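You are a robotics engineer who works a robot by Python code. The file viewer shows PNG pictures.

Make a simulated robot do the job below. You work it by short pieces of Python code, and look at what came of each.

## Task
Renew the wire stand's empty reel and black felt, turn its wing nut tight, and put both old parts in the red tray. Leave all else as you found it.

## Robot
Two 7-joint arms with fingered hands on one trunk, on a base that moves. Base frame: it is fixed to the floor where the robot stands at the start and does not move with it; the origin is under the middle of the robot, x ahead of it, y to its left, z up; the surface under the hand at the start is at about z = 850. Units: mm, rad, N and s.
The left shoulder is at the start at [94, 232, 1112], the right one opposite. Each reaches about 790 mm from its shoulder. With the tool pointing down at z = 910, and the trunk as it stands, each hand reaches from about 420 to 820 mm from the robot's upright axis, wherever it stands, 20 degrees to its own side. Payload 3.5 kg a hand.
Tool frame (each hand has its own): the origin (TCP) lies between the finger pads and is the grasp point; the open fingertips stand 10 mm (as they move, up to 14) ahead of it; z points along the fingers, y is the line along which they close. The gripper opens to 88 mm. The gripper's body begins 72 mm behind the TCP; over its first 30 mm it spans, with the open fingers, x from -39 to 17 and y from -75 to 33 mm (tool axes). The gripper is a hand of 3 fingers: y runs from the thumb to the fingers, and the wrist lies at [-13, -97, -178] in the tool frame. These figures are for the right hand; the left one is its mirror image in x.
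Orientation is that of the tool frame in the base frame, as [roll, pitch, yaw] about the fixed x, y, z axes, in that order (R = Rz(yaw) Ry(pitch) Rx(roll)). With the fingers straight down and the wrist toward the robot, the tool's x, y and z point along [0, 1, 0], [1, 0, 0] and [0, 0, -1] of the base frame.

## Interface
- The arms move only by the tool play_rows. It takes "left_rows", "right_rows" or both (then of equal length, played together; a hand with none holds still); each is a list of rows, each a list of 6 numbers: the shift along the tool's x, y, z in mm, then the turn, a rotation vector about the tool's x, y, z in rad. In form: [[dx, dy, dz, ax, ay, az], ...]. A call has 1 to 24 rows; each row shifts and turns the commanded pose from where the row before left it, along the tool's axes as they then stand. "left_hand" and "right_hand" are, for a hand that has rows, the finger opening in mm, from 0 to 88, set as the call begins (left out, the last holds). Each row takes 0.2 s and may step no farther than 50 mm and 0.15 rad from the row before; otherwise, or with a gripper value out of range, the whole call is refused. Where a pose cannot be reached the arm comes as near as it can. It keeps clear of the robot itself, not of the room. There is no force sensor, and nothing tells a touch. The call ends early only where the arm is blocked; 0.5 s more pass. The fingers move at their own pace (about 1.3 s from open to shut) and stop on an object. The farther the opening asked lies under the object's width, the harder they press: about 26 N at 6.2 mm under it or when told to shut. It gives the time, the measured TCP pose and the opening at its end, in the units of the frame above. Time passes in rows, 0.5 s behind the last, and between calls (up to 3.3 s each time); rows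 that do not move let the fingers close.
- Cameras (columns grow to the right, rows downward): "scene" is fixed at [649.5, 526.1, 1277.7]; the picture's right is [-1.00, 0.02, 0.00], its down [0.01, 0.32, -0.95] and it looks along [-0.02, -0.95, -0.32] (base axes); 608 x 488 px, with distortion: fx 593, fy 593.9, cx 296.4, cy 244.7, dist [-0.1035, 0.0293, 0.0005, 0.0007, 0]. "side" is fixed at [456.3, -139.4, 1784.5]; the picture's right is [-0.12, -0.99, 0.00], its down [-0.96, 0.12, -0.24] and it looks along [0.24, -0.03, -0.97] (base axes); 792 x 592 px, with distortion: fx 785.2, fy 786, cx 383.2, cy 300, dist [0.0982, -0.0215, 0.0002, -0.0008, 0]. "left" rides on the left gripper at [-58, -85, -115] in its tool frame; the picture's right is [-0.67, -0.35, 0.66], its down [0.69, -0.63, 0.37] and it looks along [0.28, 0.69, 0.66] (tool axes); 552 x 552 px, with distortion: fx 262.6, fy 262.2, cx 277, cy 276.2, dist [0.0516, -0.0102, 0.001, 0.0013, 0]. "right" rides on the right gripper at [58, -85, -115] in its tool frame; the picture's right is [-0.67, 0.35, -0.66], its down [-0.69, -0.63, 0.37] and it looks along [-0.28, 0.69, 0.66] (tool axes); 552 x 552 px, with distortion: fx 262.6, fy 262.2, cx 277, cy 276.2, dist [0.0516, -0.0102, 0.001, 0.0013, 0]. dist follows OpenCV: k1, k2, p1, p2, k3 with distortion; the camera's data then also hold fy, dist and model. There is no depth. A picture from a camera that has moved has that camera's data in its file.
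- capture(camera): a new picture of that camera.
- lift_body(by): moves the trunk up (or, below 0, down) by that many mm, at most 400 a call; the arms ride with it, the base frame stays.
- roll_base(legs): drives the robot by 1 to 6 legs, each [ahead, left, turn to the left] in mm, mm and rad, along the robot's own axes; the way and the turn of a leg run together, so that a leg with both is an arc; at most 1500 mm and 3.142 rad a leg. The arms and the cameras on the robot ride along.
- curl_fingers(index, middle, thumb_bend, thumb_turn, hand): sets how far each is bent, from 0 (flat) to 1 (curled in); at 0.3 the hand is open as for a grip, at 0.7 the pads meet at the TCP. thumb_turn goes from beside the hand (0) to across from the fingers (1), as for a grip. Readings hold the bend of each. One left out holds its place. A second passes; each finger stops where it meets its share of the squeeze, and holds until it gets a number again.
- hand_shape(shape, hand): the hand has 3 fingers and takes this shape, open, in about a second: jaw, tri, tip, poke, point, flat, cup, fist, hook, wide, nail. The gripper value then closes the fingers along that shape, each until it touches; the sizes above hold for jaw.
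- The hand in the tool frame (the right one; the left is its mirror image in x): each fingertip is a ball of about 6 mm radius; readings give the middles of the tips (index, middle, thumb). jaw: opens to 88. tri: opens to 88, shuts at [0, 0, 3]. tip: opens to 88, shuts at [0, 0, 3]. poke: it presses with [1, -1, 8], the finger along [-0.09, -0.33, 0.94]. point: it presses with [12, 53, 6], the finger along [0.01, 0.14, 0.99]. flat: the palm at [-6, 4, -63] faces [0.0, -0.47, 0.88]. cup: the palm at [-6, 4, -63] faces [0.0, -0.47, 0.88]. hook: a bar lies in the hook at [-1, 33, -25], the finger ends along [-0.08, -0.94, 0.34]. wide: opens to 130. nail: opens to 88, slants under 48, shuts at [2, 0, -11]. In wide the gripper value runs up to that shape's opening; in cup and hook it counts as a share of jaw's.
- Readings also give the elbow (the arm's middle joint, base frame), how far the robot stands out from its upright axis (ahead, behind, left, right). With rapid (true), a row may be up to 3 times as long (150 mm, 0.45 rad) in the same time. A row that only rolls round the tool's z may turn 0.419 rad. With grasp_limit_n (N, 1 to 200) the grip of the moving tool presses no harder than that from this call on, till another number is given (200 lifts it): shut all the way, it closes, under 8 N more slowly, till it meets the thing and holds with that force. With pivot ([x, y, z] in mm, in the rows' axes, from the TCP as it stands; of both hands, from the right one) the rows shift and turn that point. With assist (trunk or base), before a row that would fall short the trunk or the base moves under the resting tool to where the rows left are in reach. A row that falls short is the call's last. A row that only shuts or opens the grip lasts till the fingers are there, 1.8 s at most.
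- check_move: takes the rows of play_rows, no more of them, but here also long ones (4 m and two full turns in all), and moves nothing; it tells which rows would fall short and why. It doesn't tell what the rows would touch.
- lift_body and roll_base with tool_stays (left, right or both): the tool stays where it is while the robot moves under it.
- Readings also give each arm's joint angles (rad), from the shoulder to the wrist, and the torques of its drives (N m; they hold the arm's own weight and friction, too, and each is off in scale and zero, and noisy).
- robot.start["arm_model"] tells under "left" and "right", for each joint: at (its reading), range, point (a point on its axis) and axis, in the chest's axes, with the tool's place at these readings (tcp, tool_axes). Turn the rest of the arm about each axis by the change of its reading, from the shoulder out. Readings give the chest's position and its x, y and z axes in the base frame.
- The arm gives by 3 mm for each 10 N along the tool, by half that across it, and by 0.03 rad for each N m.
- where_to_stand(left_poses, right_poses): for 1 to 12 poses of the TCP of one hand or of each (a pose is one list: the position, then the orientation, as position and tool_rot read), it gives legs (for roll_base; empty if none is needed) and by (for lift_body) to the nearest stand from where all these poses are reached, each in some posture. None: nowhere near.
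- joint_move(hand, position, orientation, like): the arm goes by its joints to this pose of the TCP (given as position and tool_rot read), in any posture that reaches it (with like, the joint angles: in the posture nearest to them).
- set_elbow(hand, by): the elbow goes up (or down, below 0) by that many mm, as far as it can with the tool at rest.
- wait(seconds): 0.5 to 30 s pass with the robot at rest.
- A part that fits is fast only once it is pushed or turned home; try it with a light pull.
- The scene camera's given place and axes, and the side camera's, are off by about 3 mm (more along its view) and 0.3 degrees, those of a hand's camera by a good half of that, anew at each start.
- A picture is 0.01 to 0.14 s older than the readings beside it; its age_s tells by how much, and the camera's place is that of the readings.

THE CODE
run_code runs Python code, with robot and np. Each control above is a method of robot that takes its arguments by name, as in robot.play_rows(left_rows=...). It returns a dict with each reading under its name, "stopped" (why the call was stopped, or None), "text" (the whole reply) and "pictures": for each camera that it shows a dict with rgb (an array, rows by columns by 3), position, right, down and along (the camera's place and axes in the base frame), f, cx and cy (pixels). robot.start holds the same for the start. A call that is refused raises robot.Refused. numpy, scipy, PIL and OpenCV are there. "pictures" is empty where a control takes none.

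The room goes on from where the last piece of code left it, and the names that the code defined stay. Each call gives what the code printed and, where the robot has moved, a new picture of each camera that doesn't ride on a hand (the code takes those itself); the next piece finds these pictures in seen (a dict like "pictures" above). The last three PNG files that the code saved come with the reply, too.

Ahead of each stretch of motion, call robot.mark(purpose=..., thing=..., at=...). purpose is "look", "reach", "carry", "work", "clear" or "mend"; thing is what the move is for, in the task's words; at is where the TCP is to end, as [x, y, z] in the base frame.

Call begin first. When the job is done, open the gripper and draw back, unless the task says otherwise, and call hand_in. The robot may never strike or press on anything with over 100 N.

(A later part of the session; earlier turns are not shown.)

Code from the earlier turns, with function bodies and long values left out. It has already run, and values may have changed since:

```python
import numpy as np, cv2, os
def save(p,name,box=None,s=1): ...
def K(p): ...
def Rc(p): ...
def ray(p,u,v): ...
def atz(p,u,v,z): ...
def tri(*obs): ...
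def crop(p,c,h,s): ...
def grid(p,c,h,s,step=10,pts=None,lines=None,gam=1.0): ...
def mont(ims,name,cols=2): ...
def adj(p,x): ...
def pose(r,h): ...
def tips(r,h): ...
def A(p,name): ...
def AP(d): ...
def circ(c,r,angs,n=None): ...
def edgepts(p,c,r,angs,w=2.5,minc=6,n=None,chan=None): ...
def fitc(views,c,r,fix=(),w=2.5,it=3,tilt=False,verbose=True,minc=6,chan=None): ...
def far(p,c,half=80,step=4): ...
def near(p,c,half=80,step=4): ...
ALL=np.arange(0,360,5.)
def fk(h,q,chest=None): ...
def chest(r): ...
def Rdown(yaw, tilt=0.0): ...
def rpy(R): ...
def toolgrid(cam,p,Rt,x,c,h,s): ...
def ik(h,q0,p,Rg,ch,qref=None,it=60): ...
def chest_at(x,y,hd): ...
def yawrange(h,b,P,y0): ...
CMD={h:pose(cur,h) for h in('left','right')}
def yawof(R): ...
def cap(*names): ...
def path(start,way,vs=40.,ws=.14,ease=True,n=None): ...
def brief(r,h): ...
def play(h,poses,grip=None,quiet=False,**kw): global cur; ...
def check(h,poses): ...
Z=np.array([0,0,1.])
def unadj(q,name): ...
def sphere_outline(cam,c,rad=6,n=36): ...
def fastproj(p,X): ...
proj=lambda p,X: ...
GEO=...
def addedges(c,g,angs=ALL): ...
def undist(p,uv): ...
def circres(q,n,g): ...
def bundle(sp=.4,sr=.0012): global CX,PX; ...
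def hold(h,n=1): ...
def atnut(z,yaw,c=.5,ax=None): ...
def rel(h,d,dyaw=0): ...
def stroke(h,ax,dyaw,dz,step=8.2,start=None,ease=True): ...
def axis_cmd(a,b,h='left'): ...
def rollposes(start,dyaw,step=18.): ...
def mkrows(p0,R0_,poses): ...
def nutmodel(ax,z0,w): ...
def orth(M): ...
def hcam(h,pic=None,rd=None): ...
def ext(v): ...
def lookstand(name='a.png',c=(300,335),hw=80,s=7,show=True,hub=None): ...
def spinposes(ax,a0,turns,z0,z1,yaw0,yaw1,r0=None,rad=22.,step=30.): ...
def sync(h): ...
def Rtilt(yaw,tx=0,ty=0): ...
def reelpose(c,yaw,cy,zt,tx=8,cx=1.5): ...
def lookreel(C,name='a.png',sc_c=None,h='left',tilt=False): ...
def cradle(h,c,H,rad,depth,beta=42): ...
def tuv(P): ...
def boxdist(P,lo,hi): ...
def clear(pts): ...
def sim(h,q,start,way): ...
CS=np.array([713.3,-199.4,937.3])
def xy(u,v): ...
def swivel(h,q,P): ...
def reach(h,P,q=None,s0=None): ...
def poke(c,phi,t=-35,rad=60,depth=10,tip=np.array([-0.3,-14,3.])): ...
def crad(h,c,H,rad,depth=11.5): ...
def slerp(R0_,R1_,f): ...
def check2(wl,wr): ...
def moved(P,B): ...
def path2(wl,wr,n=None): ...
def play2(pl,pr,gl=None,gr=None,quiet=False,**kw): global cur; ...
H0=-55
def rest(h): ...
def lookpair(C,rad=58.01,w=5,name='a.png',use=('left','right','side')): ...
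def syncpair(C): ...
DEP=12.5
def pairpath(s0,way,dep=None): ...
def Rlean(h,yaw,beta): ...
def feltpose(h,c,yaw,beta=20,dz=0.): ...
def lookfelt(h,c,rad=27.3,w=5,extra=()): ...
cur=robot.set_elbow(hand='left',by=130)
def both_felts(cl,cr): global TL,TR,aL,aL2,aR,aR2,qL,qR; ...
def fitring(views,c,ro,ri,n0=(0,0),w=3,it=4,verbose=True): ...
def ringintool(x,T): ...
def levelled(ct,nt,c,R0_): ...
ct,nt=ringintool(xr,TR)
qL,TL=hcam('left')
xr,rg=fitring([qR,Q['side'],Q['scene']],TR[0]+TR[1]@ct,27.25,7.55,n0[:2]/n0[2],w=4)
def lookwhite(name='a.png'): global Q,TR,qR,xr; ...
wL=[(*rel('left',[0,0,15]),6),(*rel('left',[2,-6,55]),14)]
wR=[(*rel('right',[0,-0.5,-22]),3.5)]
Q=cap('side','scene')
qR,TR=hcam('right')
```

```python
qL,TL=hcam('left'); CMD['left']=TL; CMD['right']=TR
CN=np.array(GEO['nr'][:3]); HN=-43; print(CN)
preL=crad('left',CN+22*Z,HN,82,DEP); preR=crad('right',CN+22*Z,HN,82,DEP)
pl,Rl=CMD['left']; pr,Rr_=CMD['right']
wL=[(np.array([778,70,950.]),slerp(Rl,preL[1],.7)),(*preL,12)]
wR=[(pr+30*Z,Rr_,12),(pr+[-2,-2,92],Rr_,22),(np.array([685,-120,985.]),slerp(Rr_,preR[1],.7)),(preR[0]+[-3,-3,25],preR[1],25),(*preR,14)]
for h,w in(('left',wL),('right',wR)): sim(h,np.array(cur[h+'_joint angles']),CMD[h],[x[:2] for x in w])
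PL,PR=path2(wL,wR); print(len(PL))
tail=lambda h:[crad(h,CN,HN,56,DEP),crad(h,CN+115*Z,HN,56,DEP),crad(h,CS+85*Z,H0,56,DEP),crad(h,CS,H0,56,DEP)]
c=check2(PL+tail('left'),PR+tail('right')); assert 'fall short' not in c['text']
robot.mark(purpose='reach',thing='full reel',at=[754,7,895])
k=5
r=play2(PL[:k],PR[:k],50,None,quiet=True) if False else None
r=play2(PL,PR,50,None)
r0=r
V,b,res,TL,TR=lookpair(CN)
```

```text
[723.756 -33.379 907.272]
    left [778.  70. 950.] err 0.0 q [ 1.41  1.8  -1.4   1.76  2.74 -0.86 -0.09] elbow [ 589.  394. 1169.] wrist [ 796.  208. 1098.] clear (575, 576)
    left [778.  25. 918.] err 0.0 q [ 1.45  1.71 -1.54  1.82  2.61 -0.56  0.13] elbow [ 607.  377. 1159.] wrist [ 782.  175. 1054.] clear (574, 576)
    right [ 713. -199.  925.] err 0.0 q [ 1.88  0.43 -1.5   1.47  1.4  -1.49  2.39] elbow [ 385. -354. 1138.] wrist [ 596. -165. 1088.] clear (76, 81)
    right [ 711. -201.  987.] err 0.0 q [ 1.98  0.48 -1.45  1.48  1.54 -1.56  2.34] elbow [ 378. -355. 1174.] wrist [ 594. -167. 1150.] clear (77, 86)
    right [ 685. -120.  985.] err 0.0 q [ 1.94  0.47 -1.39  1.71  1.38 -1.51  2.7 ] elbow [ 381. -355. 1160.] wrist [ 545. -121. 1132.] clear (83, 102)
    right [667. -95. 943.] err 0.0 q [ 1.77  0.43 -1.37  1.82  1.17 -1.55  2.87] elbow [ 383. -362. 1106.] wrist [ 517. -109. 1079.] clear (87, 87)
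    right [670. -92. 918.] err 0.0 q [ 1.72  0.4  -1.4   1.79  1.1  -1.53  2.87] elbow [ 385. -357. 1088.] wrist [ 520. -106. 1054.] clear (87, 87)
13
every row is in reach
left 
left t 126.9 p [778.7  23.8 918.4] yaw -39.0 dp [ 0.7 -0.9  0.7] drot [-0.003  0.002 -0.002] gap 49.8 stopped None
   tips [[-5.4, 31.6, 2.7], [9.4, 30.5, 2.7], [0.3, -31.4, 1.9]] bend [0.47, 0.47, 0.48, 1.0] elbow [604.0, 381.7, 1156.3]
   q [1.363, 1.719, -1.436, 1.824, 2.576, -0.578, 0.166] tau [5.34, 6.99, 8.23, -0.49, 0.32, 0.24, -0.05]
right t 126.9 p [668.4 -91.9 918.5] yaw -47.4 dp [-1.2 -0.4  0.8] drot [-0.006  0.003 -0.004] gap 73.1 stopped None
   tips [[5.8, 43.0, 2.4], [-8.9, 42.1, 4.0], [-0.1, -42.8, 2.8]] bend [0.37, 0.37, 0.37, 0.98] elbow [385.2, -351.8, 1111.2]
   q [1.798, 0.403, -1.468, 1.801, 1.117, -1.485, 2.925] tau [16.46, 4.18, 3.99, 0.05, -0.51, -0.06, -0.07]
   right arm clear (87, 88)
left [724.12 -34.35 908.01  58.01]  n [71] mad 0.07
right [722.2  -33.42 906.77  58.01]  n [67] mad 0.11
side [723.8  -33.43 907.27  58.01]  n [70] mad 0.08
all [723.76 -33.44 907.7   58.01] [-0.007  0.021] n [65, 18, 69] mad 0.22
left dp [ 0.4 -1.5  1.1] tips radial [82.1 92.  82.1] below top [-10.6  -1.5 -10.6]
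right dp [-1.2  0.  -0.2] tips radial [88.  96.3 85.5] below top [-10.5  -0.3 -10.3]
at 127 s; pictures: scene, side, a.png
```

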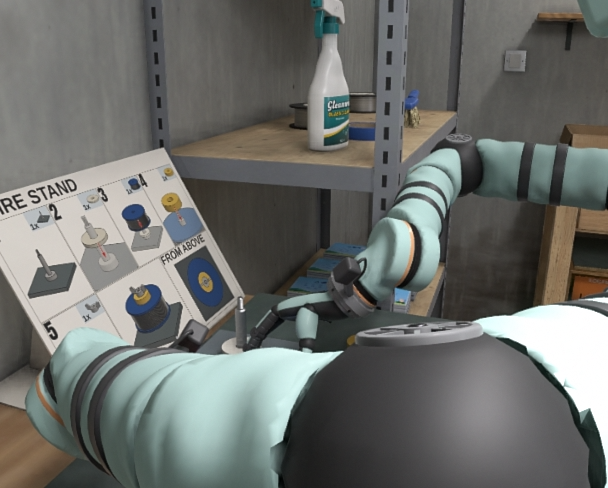

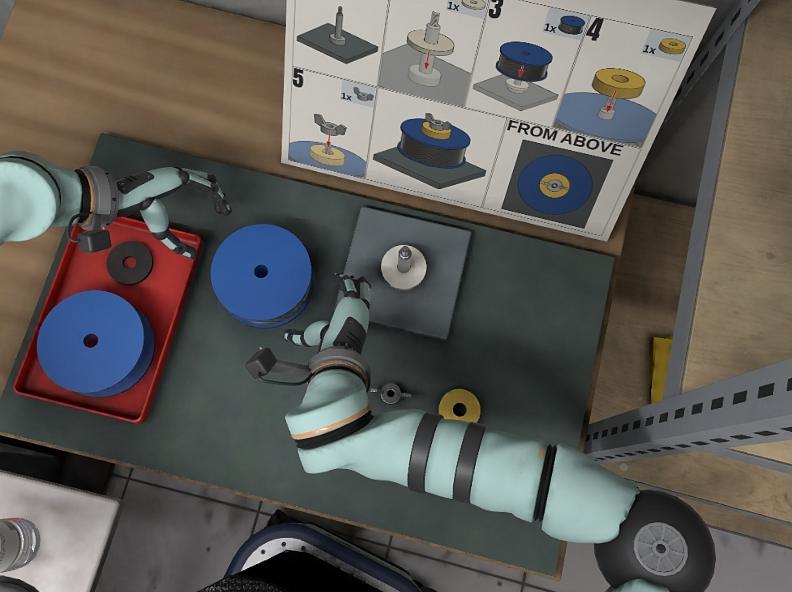

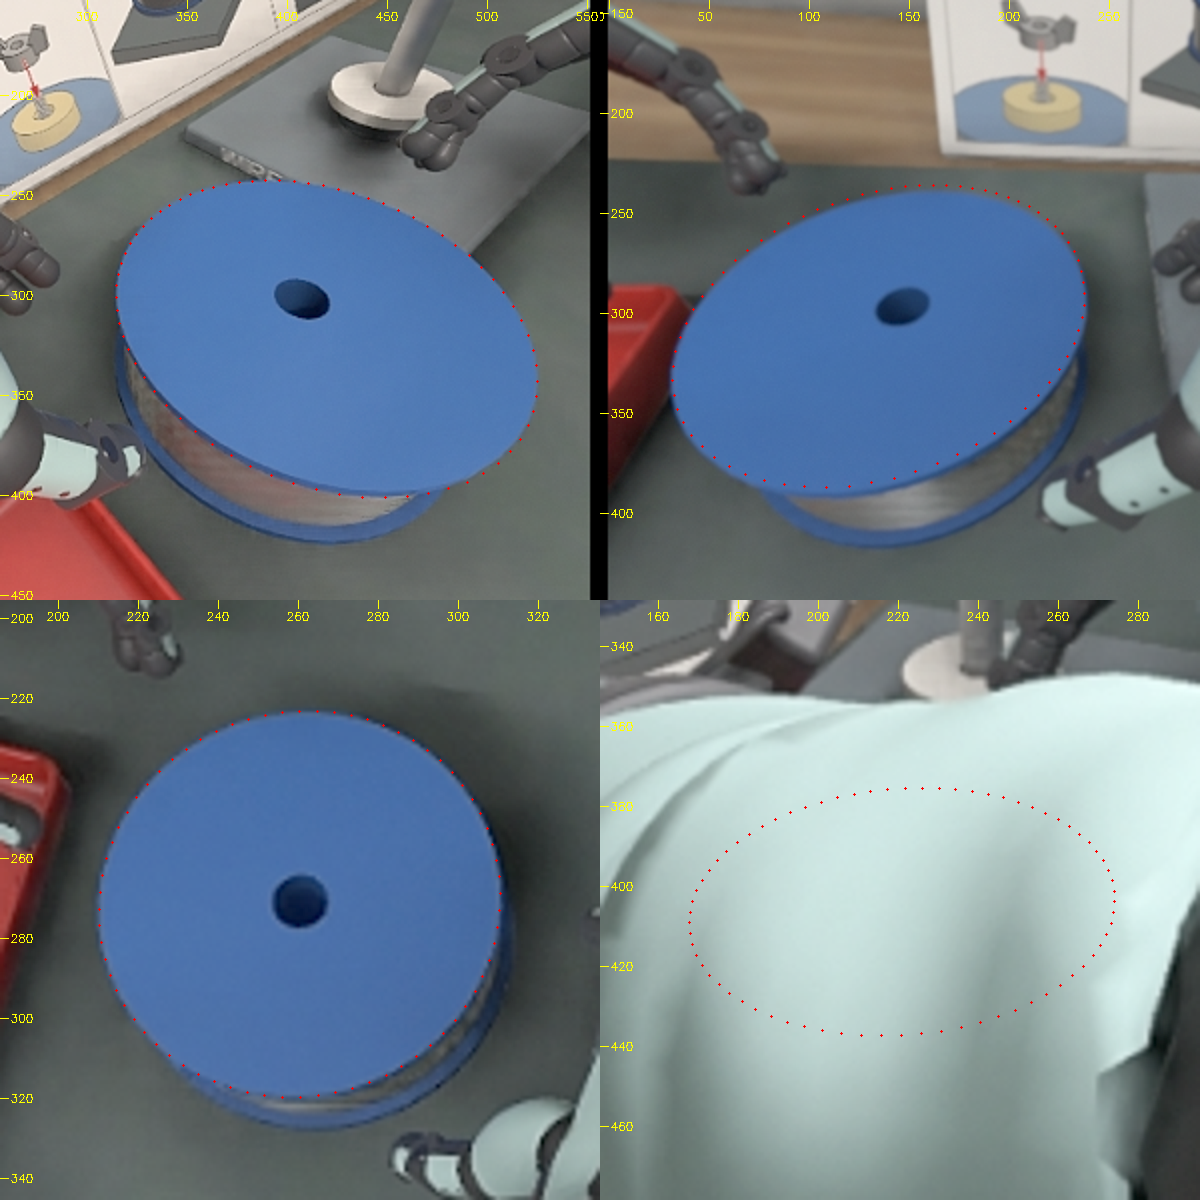

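```python
syncpair(CN); DEP=11.5
W={h:[(*crad(h,CN,HN,68,DEP),7),(*crad(h,CN,HN,55,DEP),3)] for h in('left','right')}
r=play2(*path2(W['left'],W['right']),None,50)
V,b,res,TL,TR=lookpair(CN)
```

```text
left t 129.4 p [757.8   5.1 896.6] yaw -38.6 dp [ 0.7  2.7 -0.1] drot [-0.     0.001  0.006] gap 50.2 stopped None
   tips [[-3.9, 31.8, 2.9], [9.4, 30.5, 2.7], [1.4, -32.9, 2.0]] bend [0.47, 0.47, 0.48, 1.0] elbow [610.5, 372.3, 1153.5]
   q [1.403, 1.681, -1.529, 1.899, 2.424, -0.435, 0.246] tau [6.54, 4.55, 8.54, 0.88, 0.67, 0.12, 0.07]
right t 129.4 p [690.2 -69.8 895.6] yaw -46.7 dp [-0.2 -0.6 -1.1] drot [ 0.003 -0.003  0.007] gap 50.4 stopped None
   tips [[5.3, 31.0, 2.9], [-9.1, 31.2, 3.1], [-2.0, -32.9, 2.3]] bend [0.47, 0.47, 0.47, 1.0] elbow [387.3, -331.7, 1046.1]
   q [1.593, 0.269, -1.311, 1.665, 1.0, -1.56, 2.775] tau [16.78, 0.12, 4.14, 1.31, -0.65, 0.46, 0.07]
   right arm clear (94, 94)
left [723.89 -32.69 906.55  58.01]  n [70] mad 0.11
right [723.43 -33.32 906.03  58.01]  n [69] mad 0.09
side [723.8  -33.41 907.27  58.01]  n [69] mad 0.09
all [723.69 -33.12 905.9   58.01] [-0.003  0.008] n [70, 70, 71] mad 0.25
left dp [ 0.8  2.5 -0.3] tips radial [57.5 65.4 58.6] below top [11.5 19.4 11. ]
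right dp [-1.2 -0.8 -1.1] tips radial [55.8 64.9 58.4] below top [10.8 19.9 11.9]
at 129 s; pictures: scene, side, a.png
```

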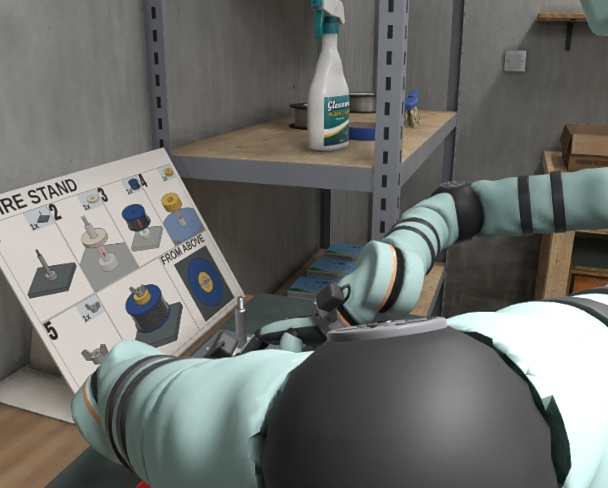

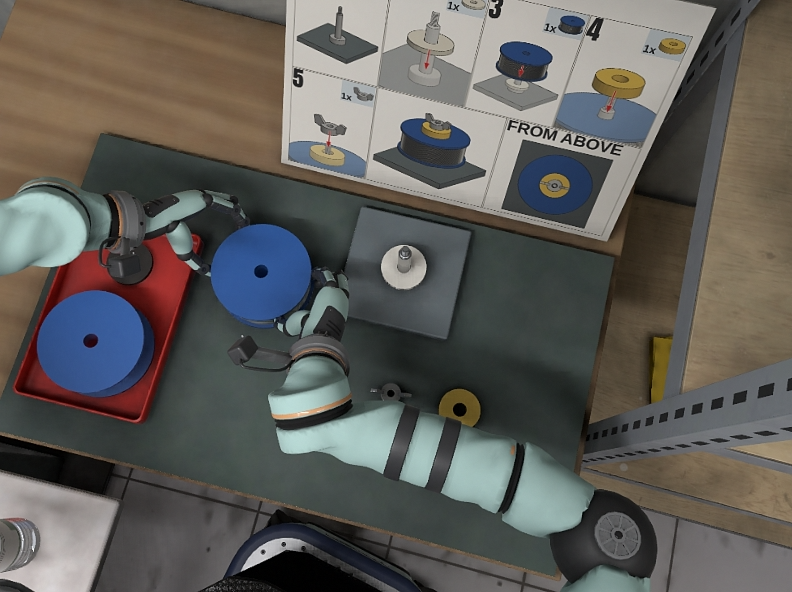

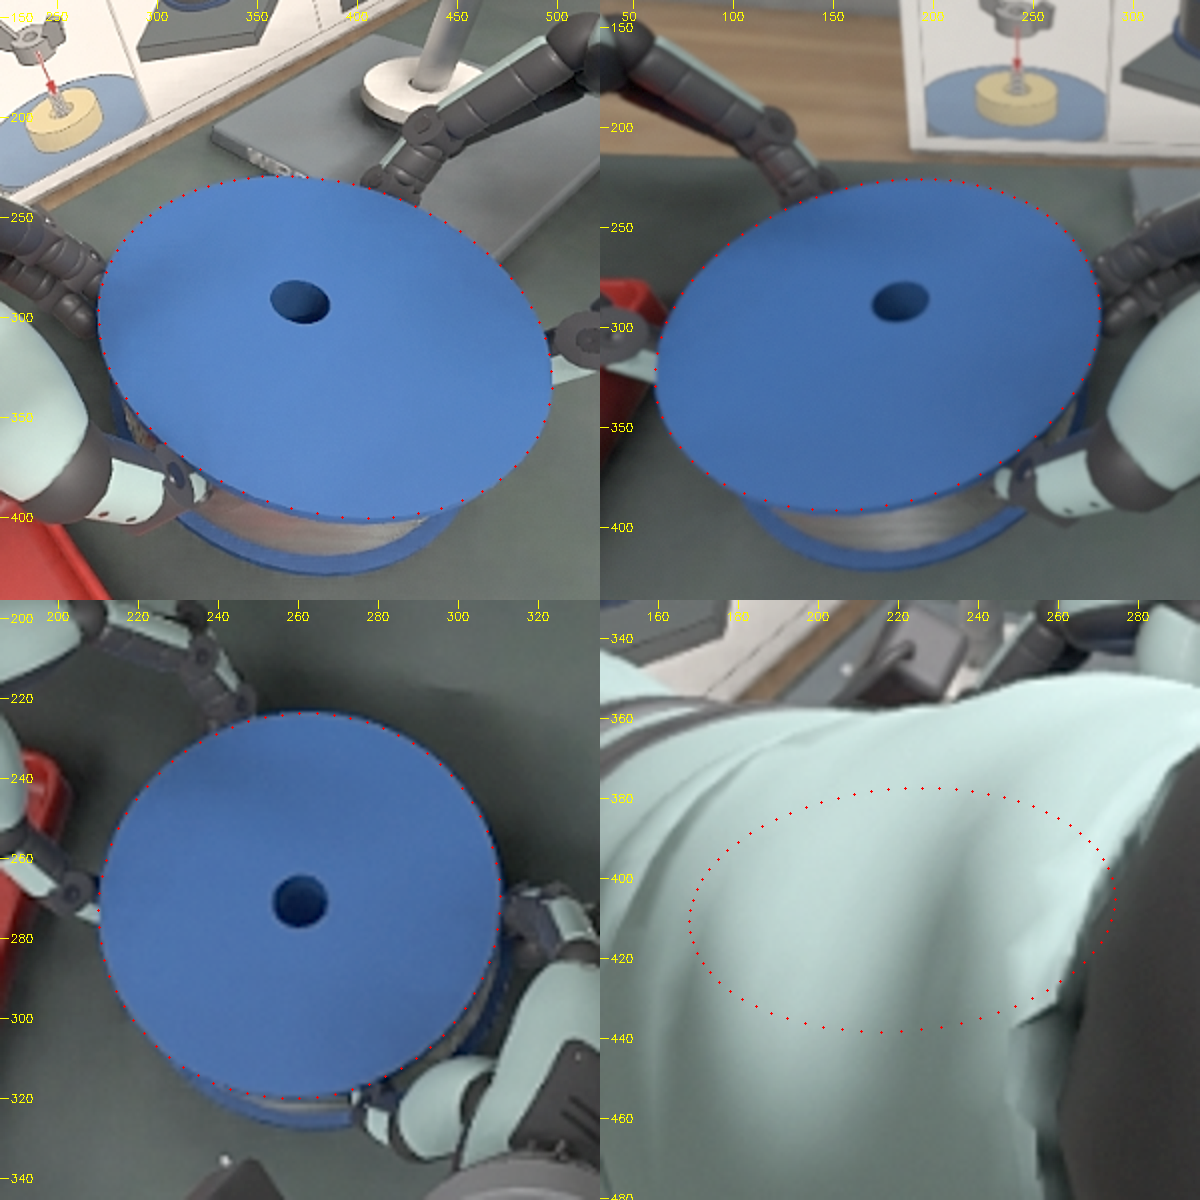

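```python
robot.mark(purpose='carry',thing='full reel',at=[753,-171,927])
RAD=54.3
r=play2(*pairpath((CN,HN,55),[(CN+2*Z,HN,RAD,2),(CN+18*Z,HN,RAD,4)]))
V,b,res,TL,TR=lookpair(CN+15*Z,w=6)
```

```text
left t 131.1 p [758.    4.8 911.7] yaw -38.6 dp [ 1.4  3.  -3. ] drot [-0.     0.003  0.006] gap 49.0 stopped None
   tips [[-3.9, 31.8, 2.9], [9.2, 28.8, 3.3], [2.9, -31.0, 2.8]] bend [0.47, 0.49, 0.47, 1.0] elbow [606.2, 380.8, 1161.2]
   q [1.442, 1.705, -1.527, 1.92, 2.398, -0.469, 0.316] tau [8.36, 4.63, 11.98, 0.89, 1.16, 0.74, 0.16]
right t 131.1 p [691.  -69.7 912.1] yaw -46.8 dp [ 0.  -1.1 -2.6] drot [0.002 0.001 0.005] gap 48.2 stopped None
   tips [[4.3, 29.9, 2.3], [-9.8, 29.3, 3.2], [-5.2, -31.4, 1.6]] bend [0.48, 0.49, 0.48, 1.0] elbow [391.2, -328.5, 1052.0]
   q [1.618, 0.274, -1.283, 1.677, 1.044, -1.593, 2.773] tau [20.74, 1.49, 6.07, 1.19, -2.04, 0.35, 0.21]
   right arm clear (91, 91)
left [724.3  -32.07 918.09  58.01]  n [66] mad 0.36
right [723.37 -33.   918.12  58.01]  n [66] mad 0.26
side [723.13 -33.61 922.27  58.01]  n [71] mad 0.23
all [723.9  -32.64 917.32  58.01] [-0.016  0.01 ] n [69, 67, 70] mad 0.33
left dp [ 1.2  3.1 -3.2] tips radial [56.8 63.3 57.6] below top [ 8.  16.2  9.1]
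right dp [-0.4 -1.  -3.1] tips radial [55.7 63.8 58.8] below top [ 7.1 16.5  9.5]
at 131 s; pictures: scene, side, a.png
```

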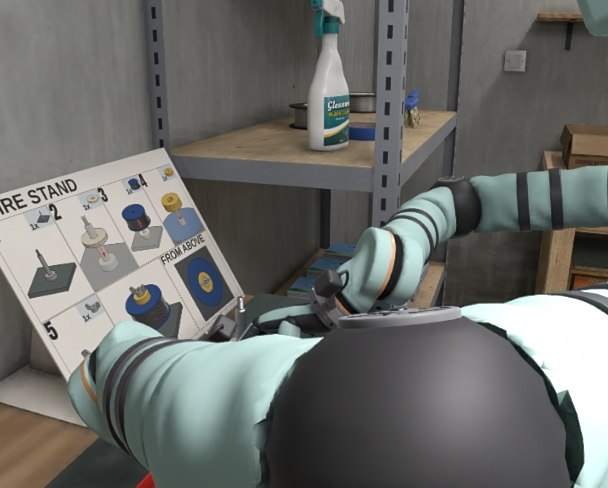

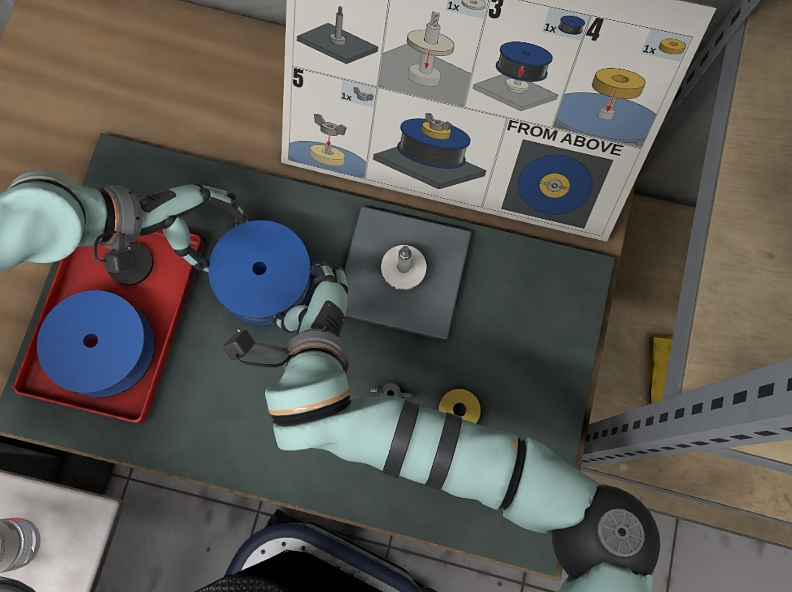

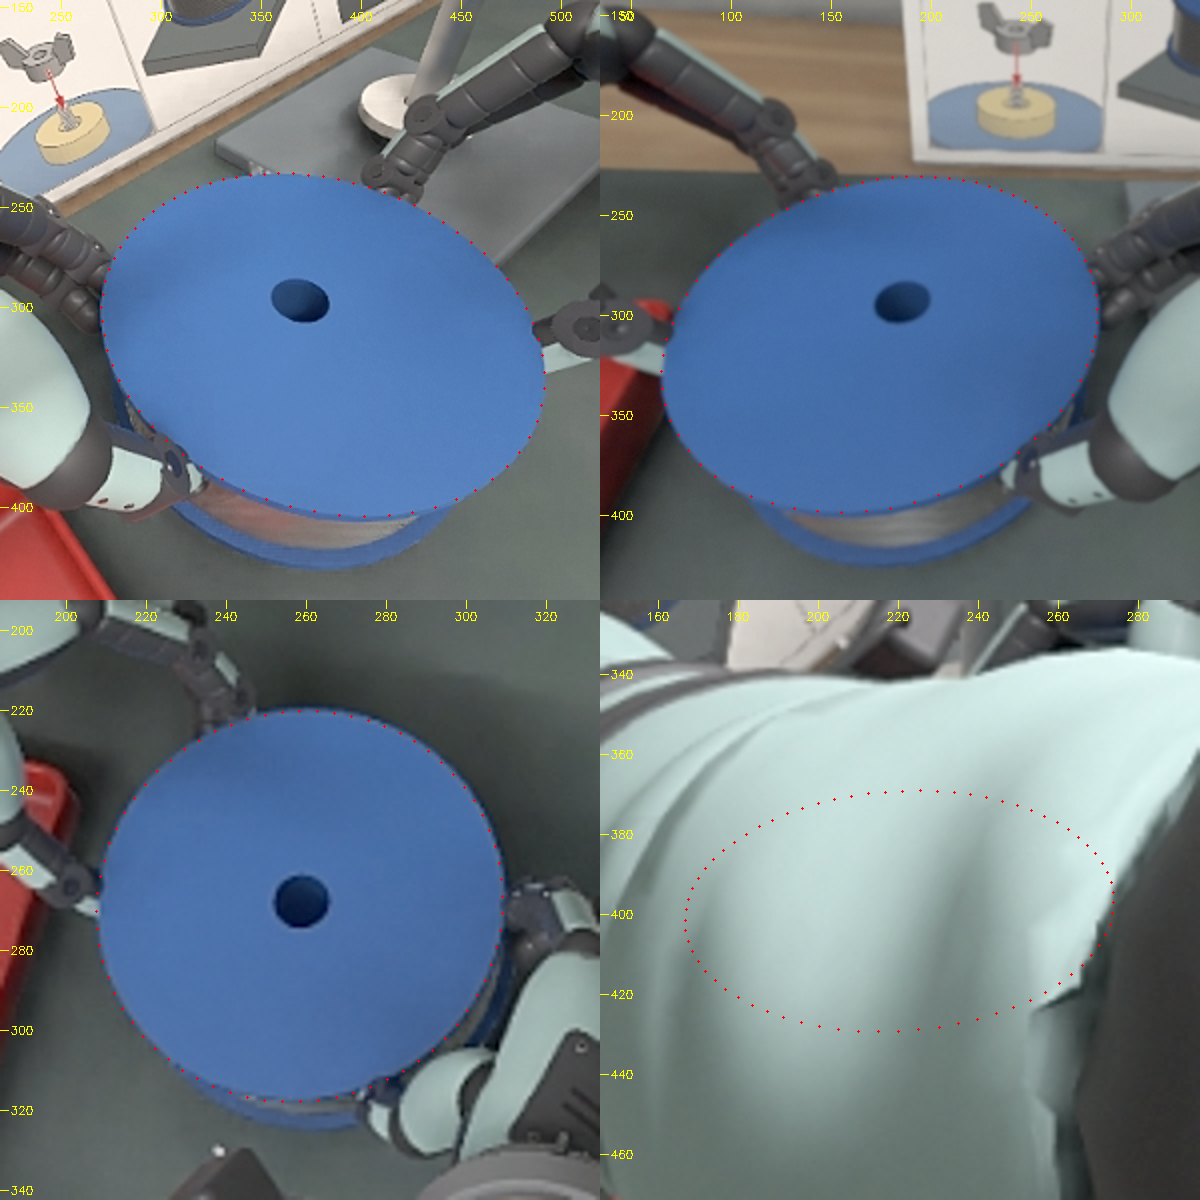

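```python
r=play2(*pairpath((CN+18*Z,HN,54.3),[(CN+22*Z,HN,53.1,2),(CN+40*Z,HN,53.1,5)])); RAD=53.1
V,b,res,TL,TR=lookpair(CN+33*Z,w=6)
```

```text
left t 133.0 p [758.9   2.8 934.1] yaw -38.5 dp [ 3.4  2.1 -2.6] drot [-0.002  0.001  0.007] gap 50.4 stopped None
   tips [[-4.6, 31.7, 4.1], [9.2, 28.8, 3.3], [4.2, -32.2, 2.2]] bend [0.46, 0.49, 0.48, 1.0] elbow [602.8, 378.4, 1168.2]
   q [1.485, 1.73, -1.51, 1.932, 2.386, -0.522, 0.389] tau [8.11, 2.73, 12.91, 1.45, 1.63, 0.8, 0.15]
right t 133.0 p [692.9 -67.9 934.1] yaw -46.9 dp [ 0.9 -0.4 -2.6] drot [ 0.002 -0.002  0.004] gap 51.0 stopped None
   tips [[3.1, 30.3, 2.4], [-9.8, 29.3, 3.2], [-5.0, -32.8, 2.0]] bend [0.47, 0.49, 0.46, 1.0] elbow [392.3, -331.2, 1064.5]
   q [1.651, 0.281, -1.248, 1.684, 1.1, -1.63, 2.77] tau [21.26, 0.72, 6.46, 1.3, -2.18, 0.6, 0.2]
   right arm clear (89, 89)
left [724.91 -31.94 939.74  58.01]  n [57] mad 0.41
right [723.25 -31.98 940.81  58.01]  n [60] mad 0.34
side [723.64 -32.85 940.27  58.01]  n [69] mad 0.14
all [724.08 -32.62 939.5   58.01] [-0.024 -0.007] n [63, 63, 69] mad 0.21
left dp [ 2.7  1.9 -3.1] tips radial [55.2 62.4 56.9] below top [ 7.9 15.7  8.9]
right dp [-0.  -0.7 -3.3] tips radial [56.2 63.2 57.5] below top [ 8.7 17.3 10.5]
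at 133 s; pictures: scene, side, a.png
```

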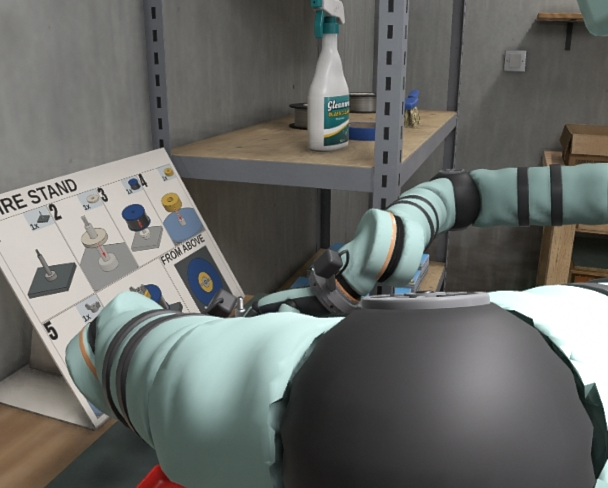

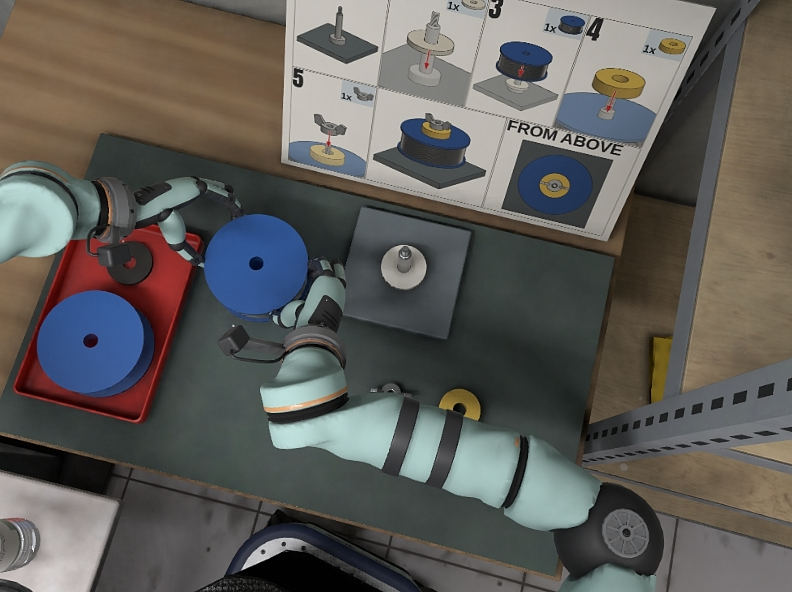

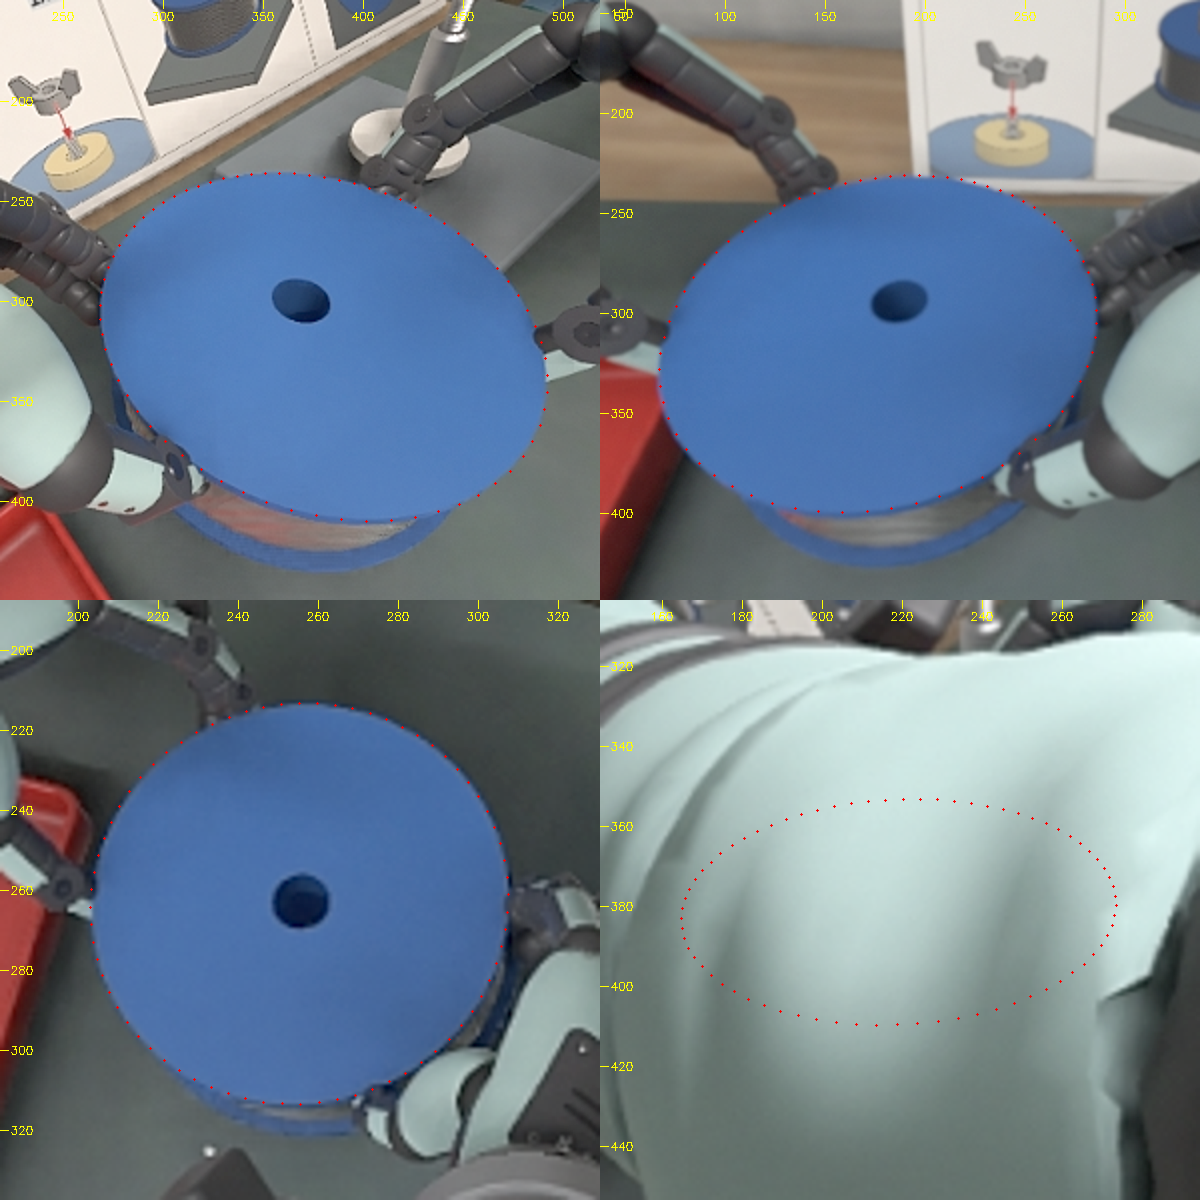

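```python
C0=CN+40*Z
CT=np.array([712.0,-200.4,1030.])
way=[(np.array([723.0,-45,985.]),-44,RAD,14),(np.array([720.5,-85,1020.]),-47,RAD,16),(np.array([717.5,-125,1030.]),-50,RAD,16),(CT,-55,RAD,14)]
PL,PR=pairpath((C0,HN,RAD),way)
print(len(PL), np.round(PL[0][0]-CMD['left'][0],1), np.round(PR[0][0]-CMD['right'][0],1))
r=check2(PL,PR)
```

```text
16 [-0.  -2.   6.3] [-0.2 -1.8  6.3]
every row is in reach
left
at 133 s; pictures: scene, side
```

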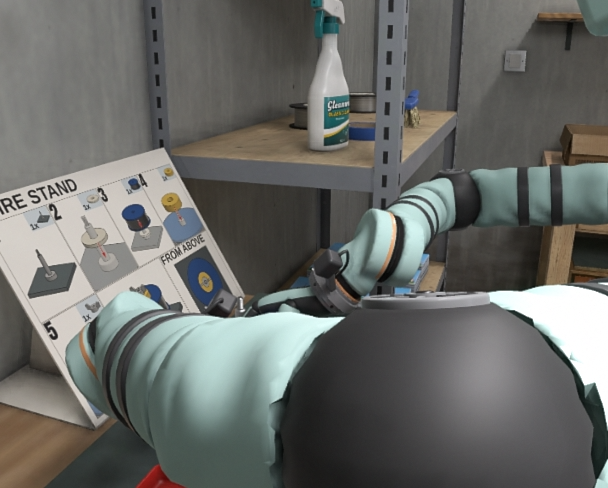

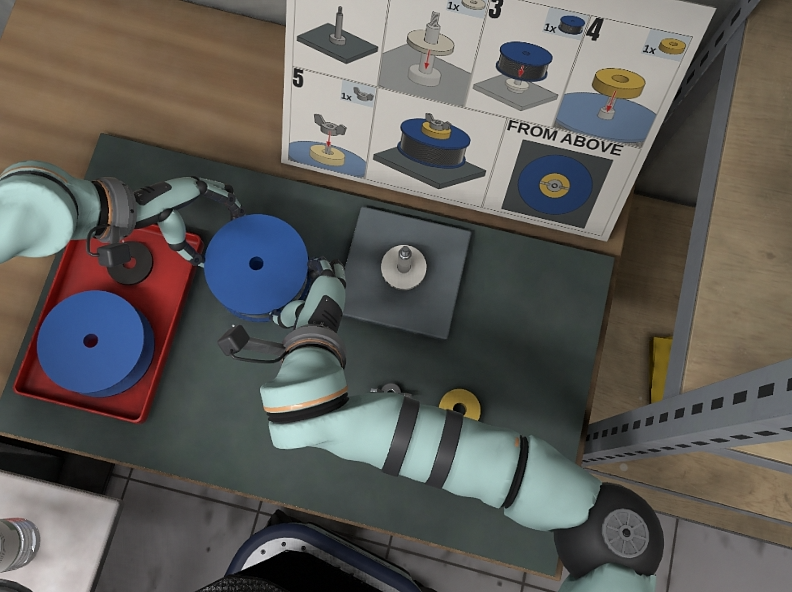

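```python
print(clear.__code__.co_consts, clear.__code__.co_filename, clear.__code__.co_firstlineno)
ch=chest(cur)
print(clear(fk('right',cur['right_joint angles'],ch)[2]), np.round(fk('right',cur['right_joint angles'],ch)[2]))
q=sim('right',np.array(cur['right_joint angles']),CMD['right'],[crad('right',w[0],w[1],w[2]) for w in way]+[crad('right',CS,-55,RAD),crad('right',CS,-55,80)])
q=sim('left',np.array(cur['left_joint angles']),CMD['left'],[crad('left',w[0],w[1],w[2]) for w in way]+[crad('left',CS,-55,RAD),crad('left',CS,-55,80)])
```

```text
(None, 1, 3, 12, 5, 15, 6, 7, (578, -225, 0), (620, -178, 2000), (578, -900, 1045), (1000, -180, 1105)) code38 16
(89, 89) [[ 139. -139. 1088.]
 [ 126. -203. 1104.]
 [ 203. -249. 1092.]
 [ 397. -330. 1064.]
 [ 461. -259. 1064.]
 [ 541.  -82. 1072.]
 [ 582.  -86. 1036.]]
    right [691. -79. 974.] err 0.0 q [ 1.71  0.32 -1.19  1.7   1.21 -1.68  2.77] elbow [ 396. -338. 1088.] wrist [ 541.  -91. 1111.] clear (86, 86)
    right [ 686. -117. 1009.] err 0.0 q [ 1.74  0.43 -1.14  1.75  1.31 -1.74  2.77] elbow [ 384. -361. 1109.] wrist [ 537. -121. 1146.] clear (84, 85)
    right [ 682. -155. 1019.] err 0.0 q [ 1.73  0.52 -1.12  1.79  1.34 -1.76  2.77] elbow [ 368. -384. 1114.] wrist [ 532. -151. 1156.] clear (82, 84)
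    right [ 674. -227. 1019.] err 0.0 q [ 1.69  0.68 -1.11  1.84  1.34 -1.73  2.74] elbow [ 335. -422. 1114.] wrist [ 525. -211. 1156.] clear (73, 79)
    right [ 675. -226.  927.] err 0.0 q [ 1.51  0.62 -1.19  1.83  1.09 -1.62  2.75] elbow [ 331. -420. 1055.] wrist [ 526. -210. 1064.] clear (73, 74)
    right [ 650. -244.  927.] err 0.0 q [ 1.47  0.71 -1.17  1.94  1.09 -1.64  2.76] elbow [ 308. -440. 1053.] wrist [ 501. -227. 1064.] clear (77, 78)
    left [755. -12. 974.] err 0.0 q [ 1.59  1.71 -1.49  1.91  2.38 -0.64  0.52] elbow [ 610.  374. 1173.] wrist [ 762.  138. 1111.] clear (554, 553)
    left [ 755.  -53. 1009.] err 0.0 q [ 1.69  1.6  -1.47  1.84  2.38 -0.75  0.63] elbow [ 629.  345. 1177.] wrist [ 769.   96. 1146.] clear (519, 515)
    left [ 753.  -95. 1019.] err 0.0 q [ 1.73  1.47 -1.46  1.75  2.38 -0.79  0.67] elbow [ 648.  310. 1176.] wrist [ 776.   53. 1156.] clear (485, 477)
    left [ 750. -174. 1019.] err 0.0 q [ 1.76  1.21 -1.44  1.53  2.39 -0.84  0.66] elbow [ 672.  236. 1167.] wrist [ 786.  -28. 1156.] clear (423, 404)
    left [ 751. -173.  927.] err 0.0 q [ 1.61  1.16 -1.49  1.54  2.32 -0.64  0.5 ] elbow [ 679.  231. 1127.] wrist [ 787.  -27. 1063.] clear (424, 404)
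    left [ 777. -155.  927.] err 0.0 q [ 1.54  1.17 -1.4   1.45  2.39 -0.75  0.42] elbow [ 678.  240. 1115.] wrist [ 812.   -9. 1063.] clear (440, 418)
at 133 s; pictures: none, as the robot has not moved
```

```python
robot.mark(purpose="carry",thing="full reel",at=[float(v) for v in np.round(crad('left',CS,-55,RAD)[0],1)])
r=play2(PL,PR)
V,b,res,TL,TR=lookpair(CT+[.4,.8,-7.5],w=6)
```

```text
left t 136.7 p [ 752.5 -170.2 1015.3] yaw -50.5 dp [ 2.3  3.5 -4.1] drot [0.009 0.002 0.006] gap 50.5 stopped None
   tips [[-4.6, 31.7, 4.1], [9.2, 28.8, 3.3], [4.6, -32.4, 2.1]] bend [0.46, 0.5, 0.46, 1.0] elbow [666.2, 238.0, 1174.0]
   q [1.81, 1.241, -1.496, 1.553, 2.423, -0.827, 0.641] tau [12.28, 1.82, 13.63, 0.66, 1.82, 1.49, 0.26]
right t 136.7 p [ 673.6 -227.8 1016.7] yaw -58.8 dp [-0.3 -0.7 -2.7] drot [ 0.002 -0.001  0.004] gap 49.2 stopped None
   tips [[3.7, 31.3, 3.5], [-9.7, 28.9, 4.6], [-5.0, -31.8, 2.8]] bend [0.47, 0.49, 0.46, 1.0] elbow [329.1, -425.0, 1110.5]
   q [1.686, 0.675, -1.093, 1.852, 1.354, -1.754, 2.751] tau [21.86, 2.01, 6.06, 0.32, -1.94, 0.55, 0.22]
   right arm clear (73, 78)
left [ 713.09 -197.91 1022.34   58.01]  n [59] mad 0.45
right [ 711.9  -199.64 1021.47   58.01]  n [58] mad 0.43
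side [ 712.26 -199.68 1022.5    58.01]  n [66] mad 0.18
all [ 711.92 -199.08 1020.72   58.01] [-0.022  0.026] n [61, 64, 67] mad 0.36
left dp [ 2.7  2.8 -4. ] tips radial [55.2 62.5 57.6] below top [ 9.1 16.8  9.6]
right dp [-0.9 -0.8 -3.3] tips radial [55.6 62.  57.4] below top [ 7.3 16.3  9.1]
at 137 s; pictures: scene, side, a.png
```

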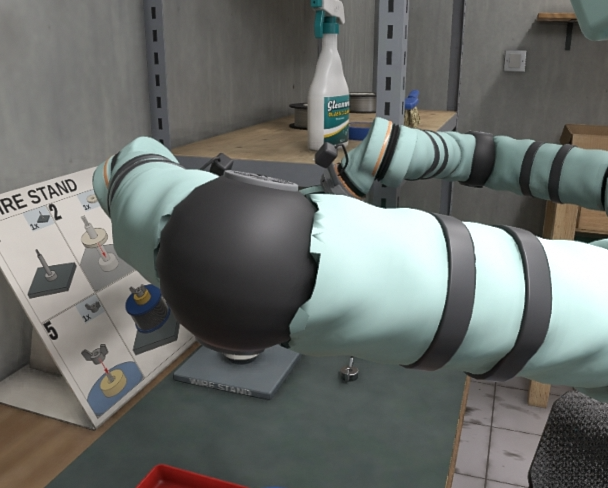

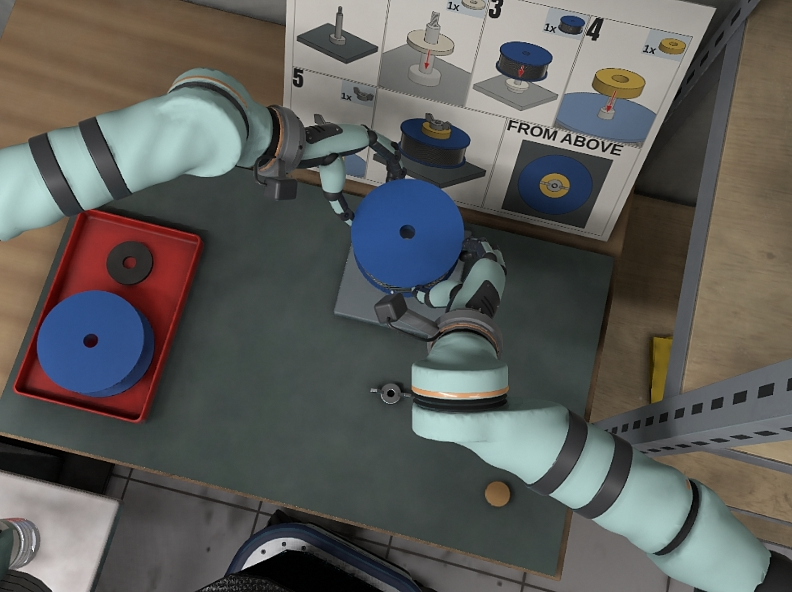

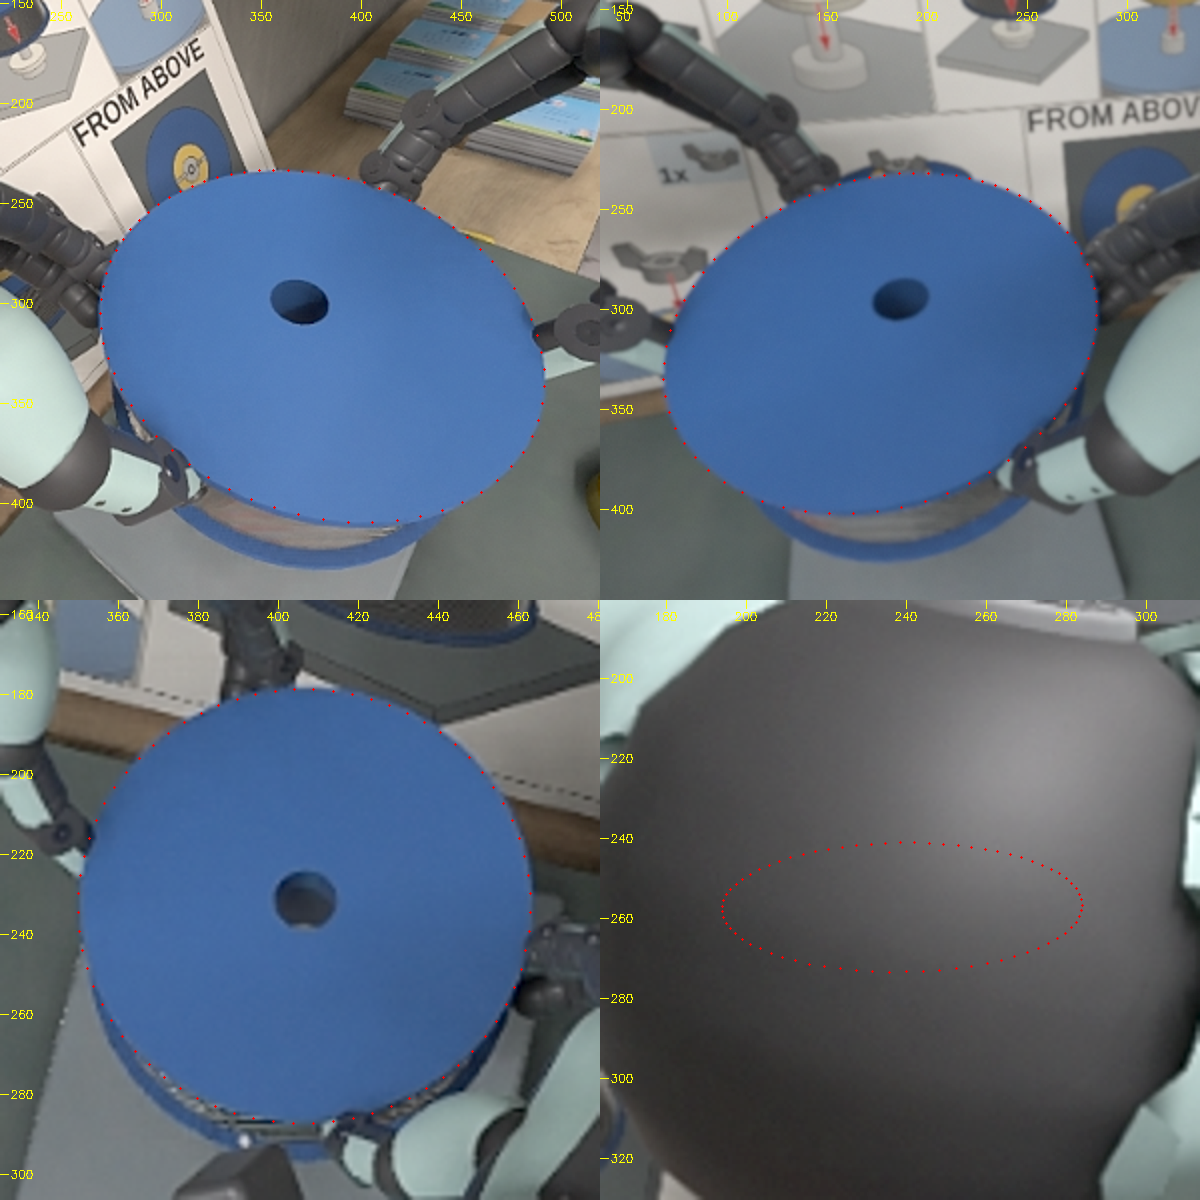

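```python
for k in('left','right','side'):
    print(k,end=' '); x_,_=fitring([V[k]],res[k][:3],58.01,7.75)
ims=[]
for k in('left','right','side'):
    v=V[k]; c_=res[k][:3]
    pts=np.vstack([proj(v,circ(c_,58.01,ALL)),proj(v,circ(c_-45.6*Z,58.01,ALL))]); cc=proj(v,c_-25*Z)[0]
    ims.append(grid(v,cc+[0,30],(100,100),3,step=50,pts=pts,gam=.7) if k!='side' else grid(v,cc,(75,75),4,step=20,pts=pts,gam=.7))
ims.append(grid(V['scene'],proj(V['scene'],np.array([713.3,-199.4,891]))[0],(50,50),6,step=20,gam=.7))
mont(ims,'a.png')
```

```text
left [ 712.22 -198.66 1021.04] tilt [-0.8  1.3] [63, 72] mad 0.28
right [ 711.9  -199.34 1021.49] tilt [-0.4  1.2] [59, 72] mad 0.13
side [ 711.77 -199.37 1023.44] tilt [-0.5  1.5] [67, 68] mad 0.20
at 137 s; pictures: a.png
```

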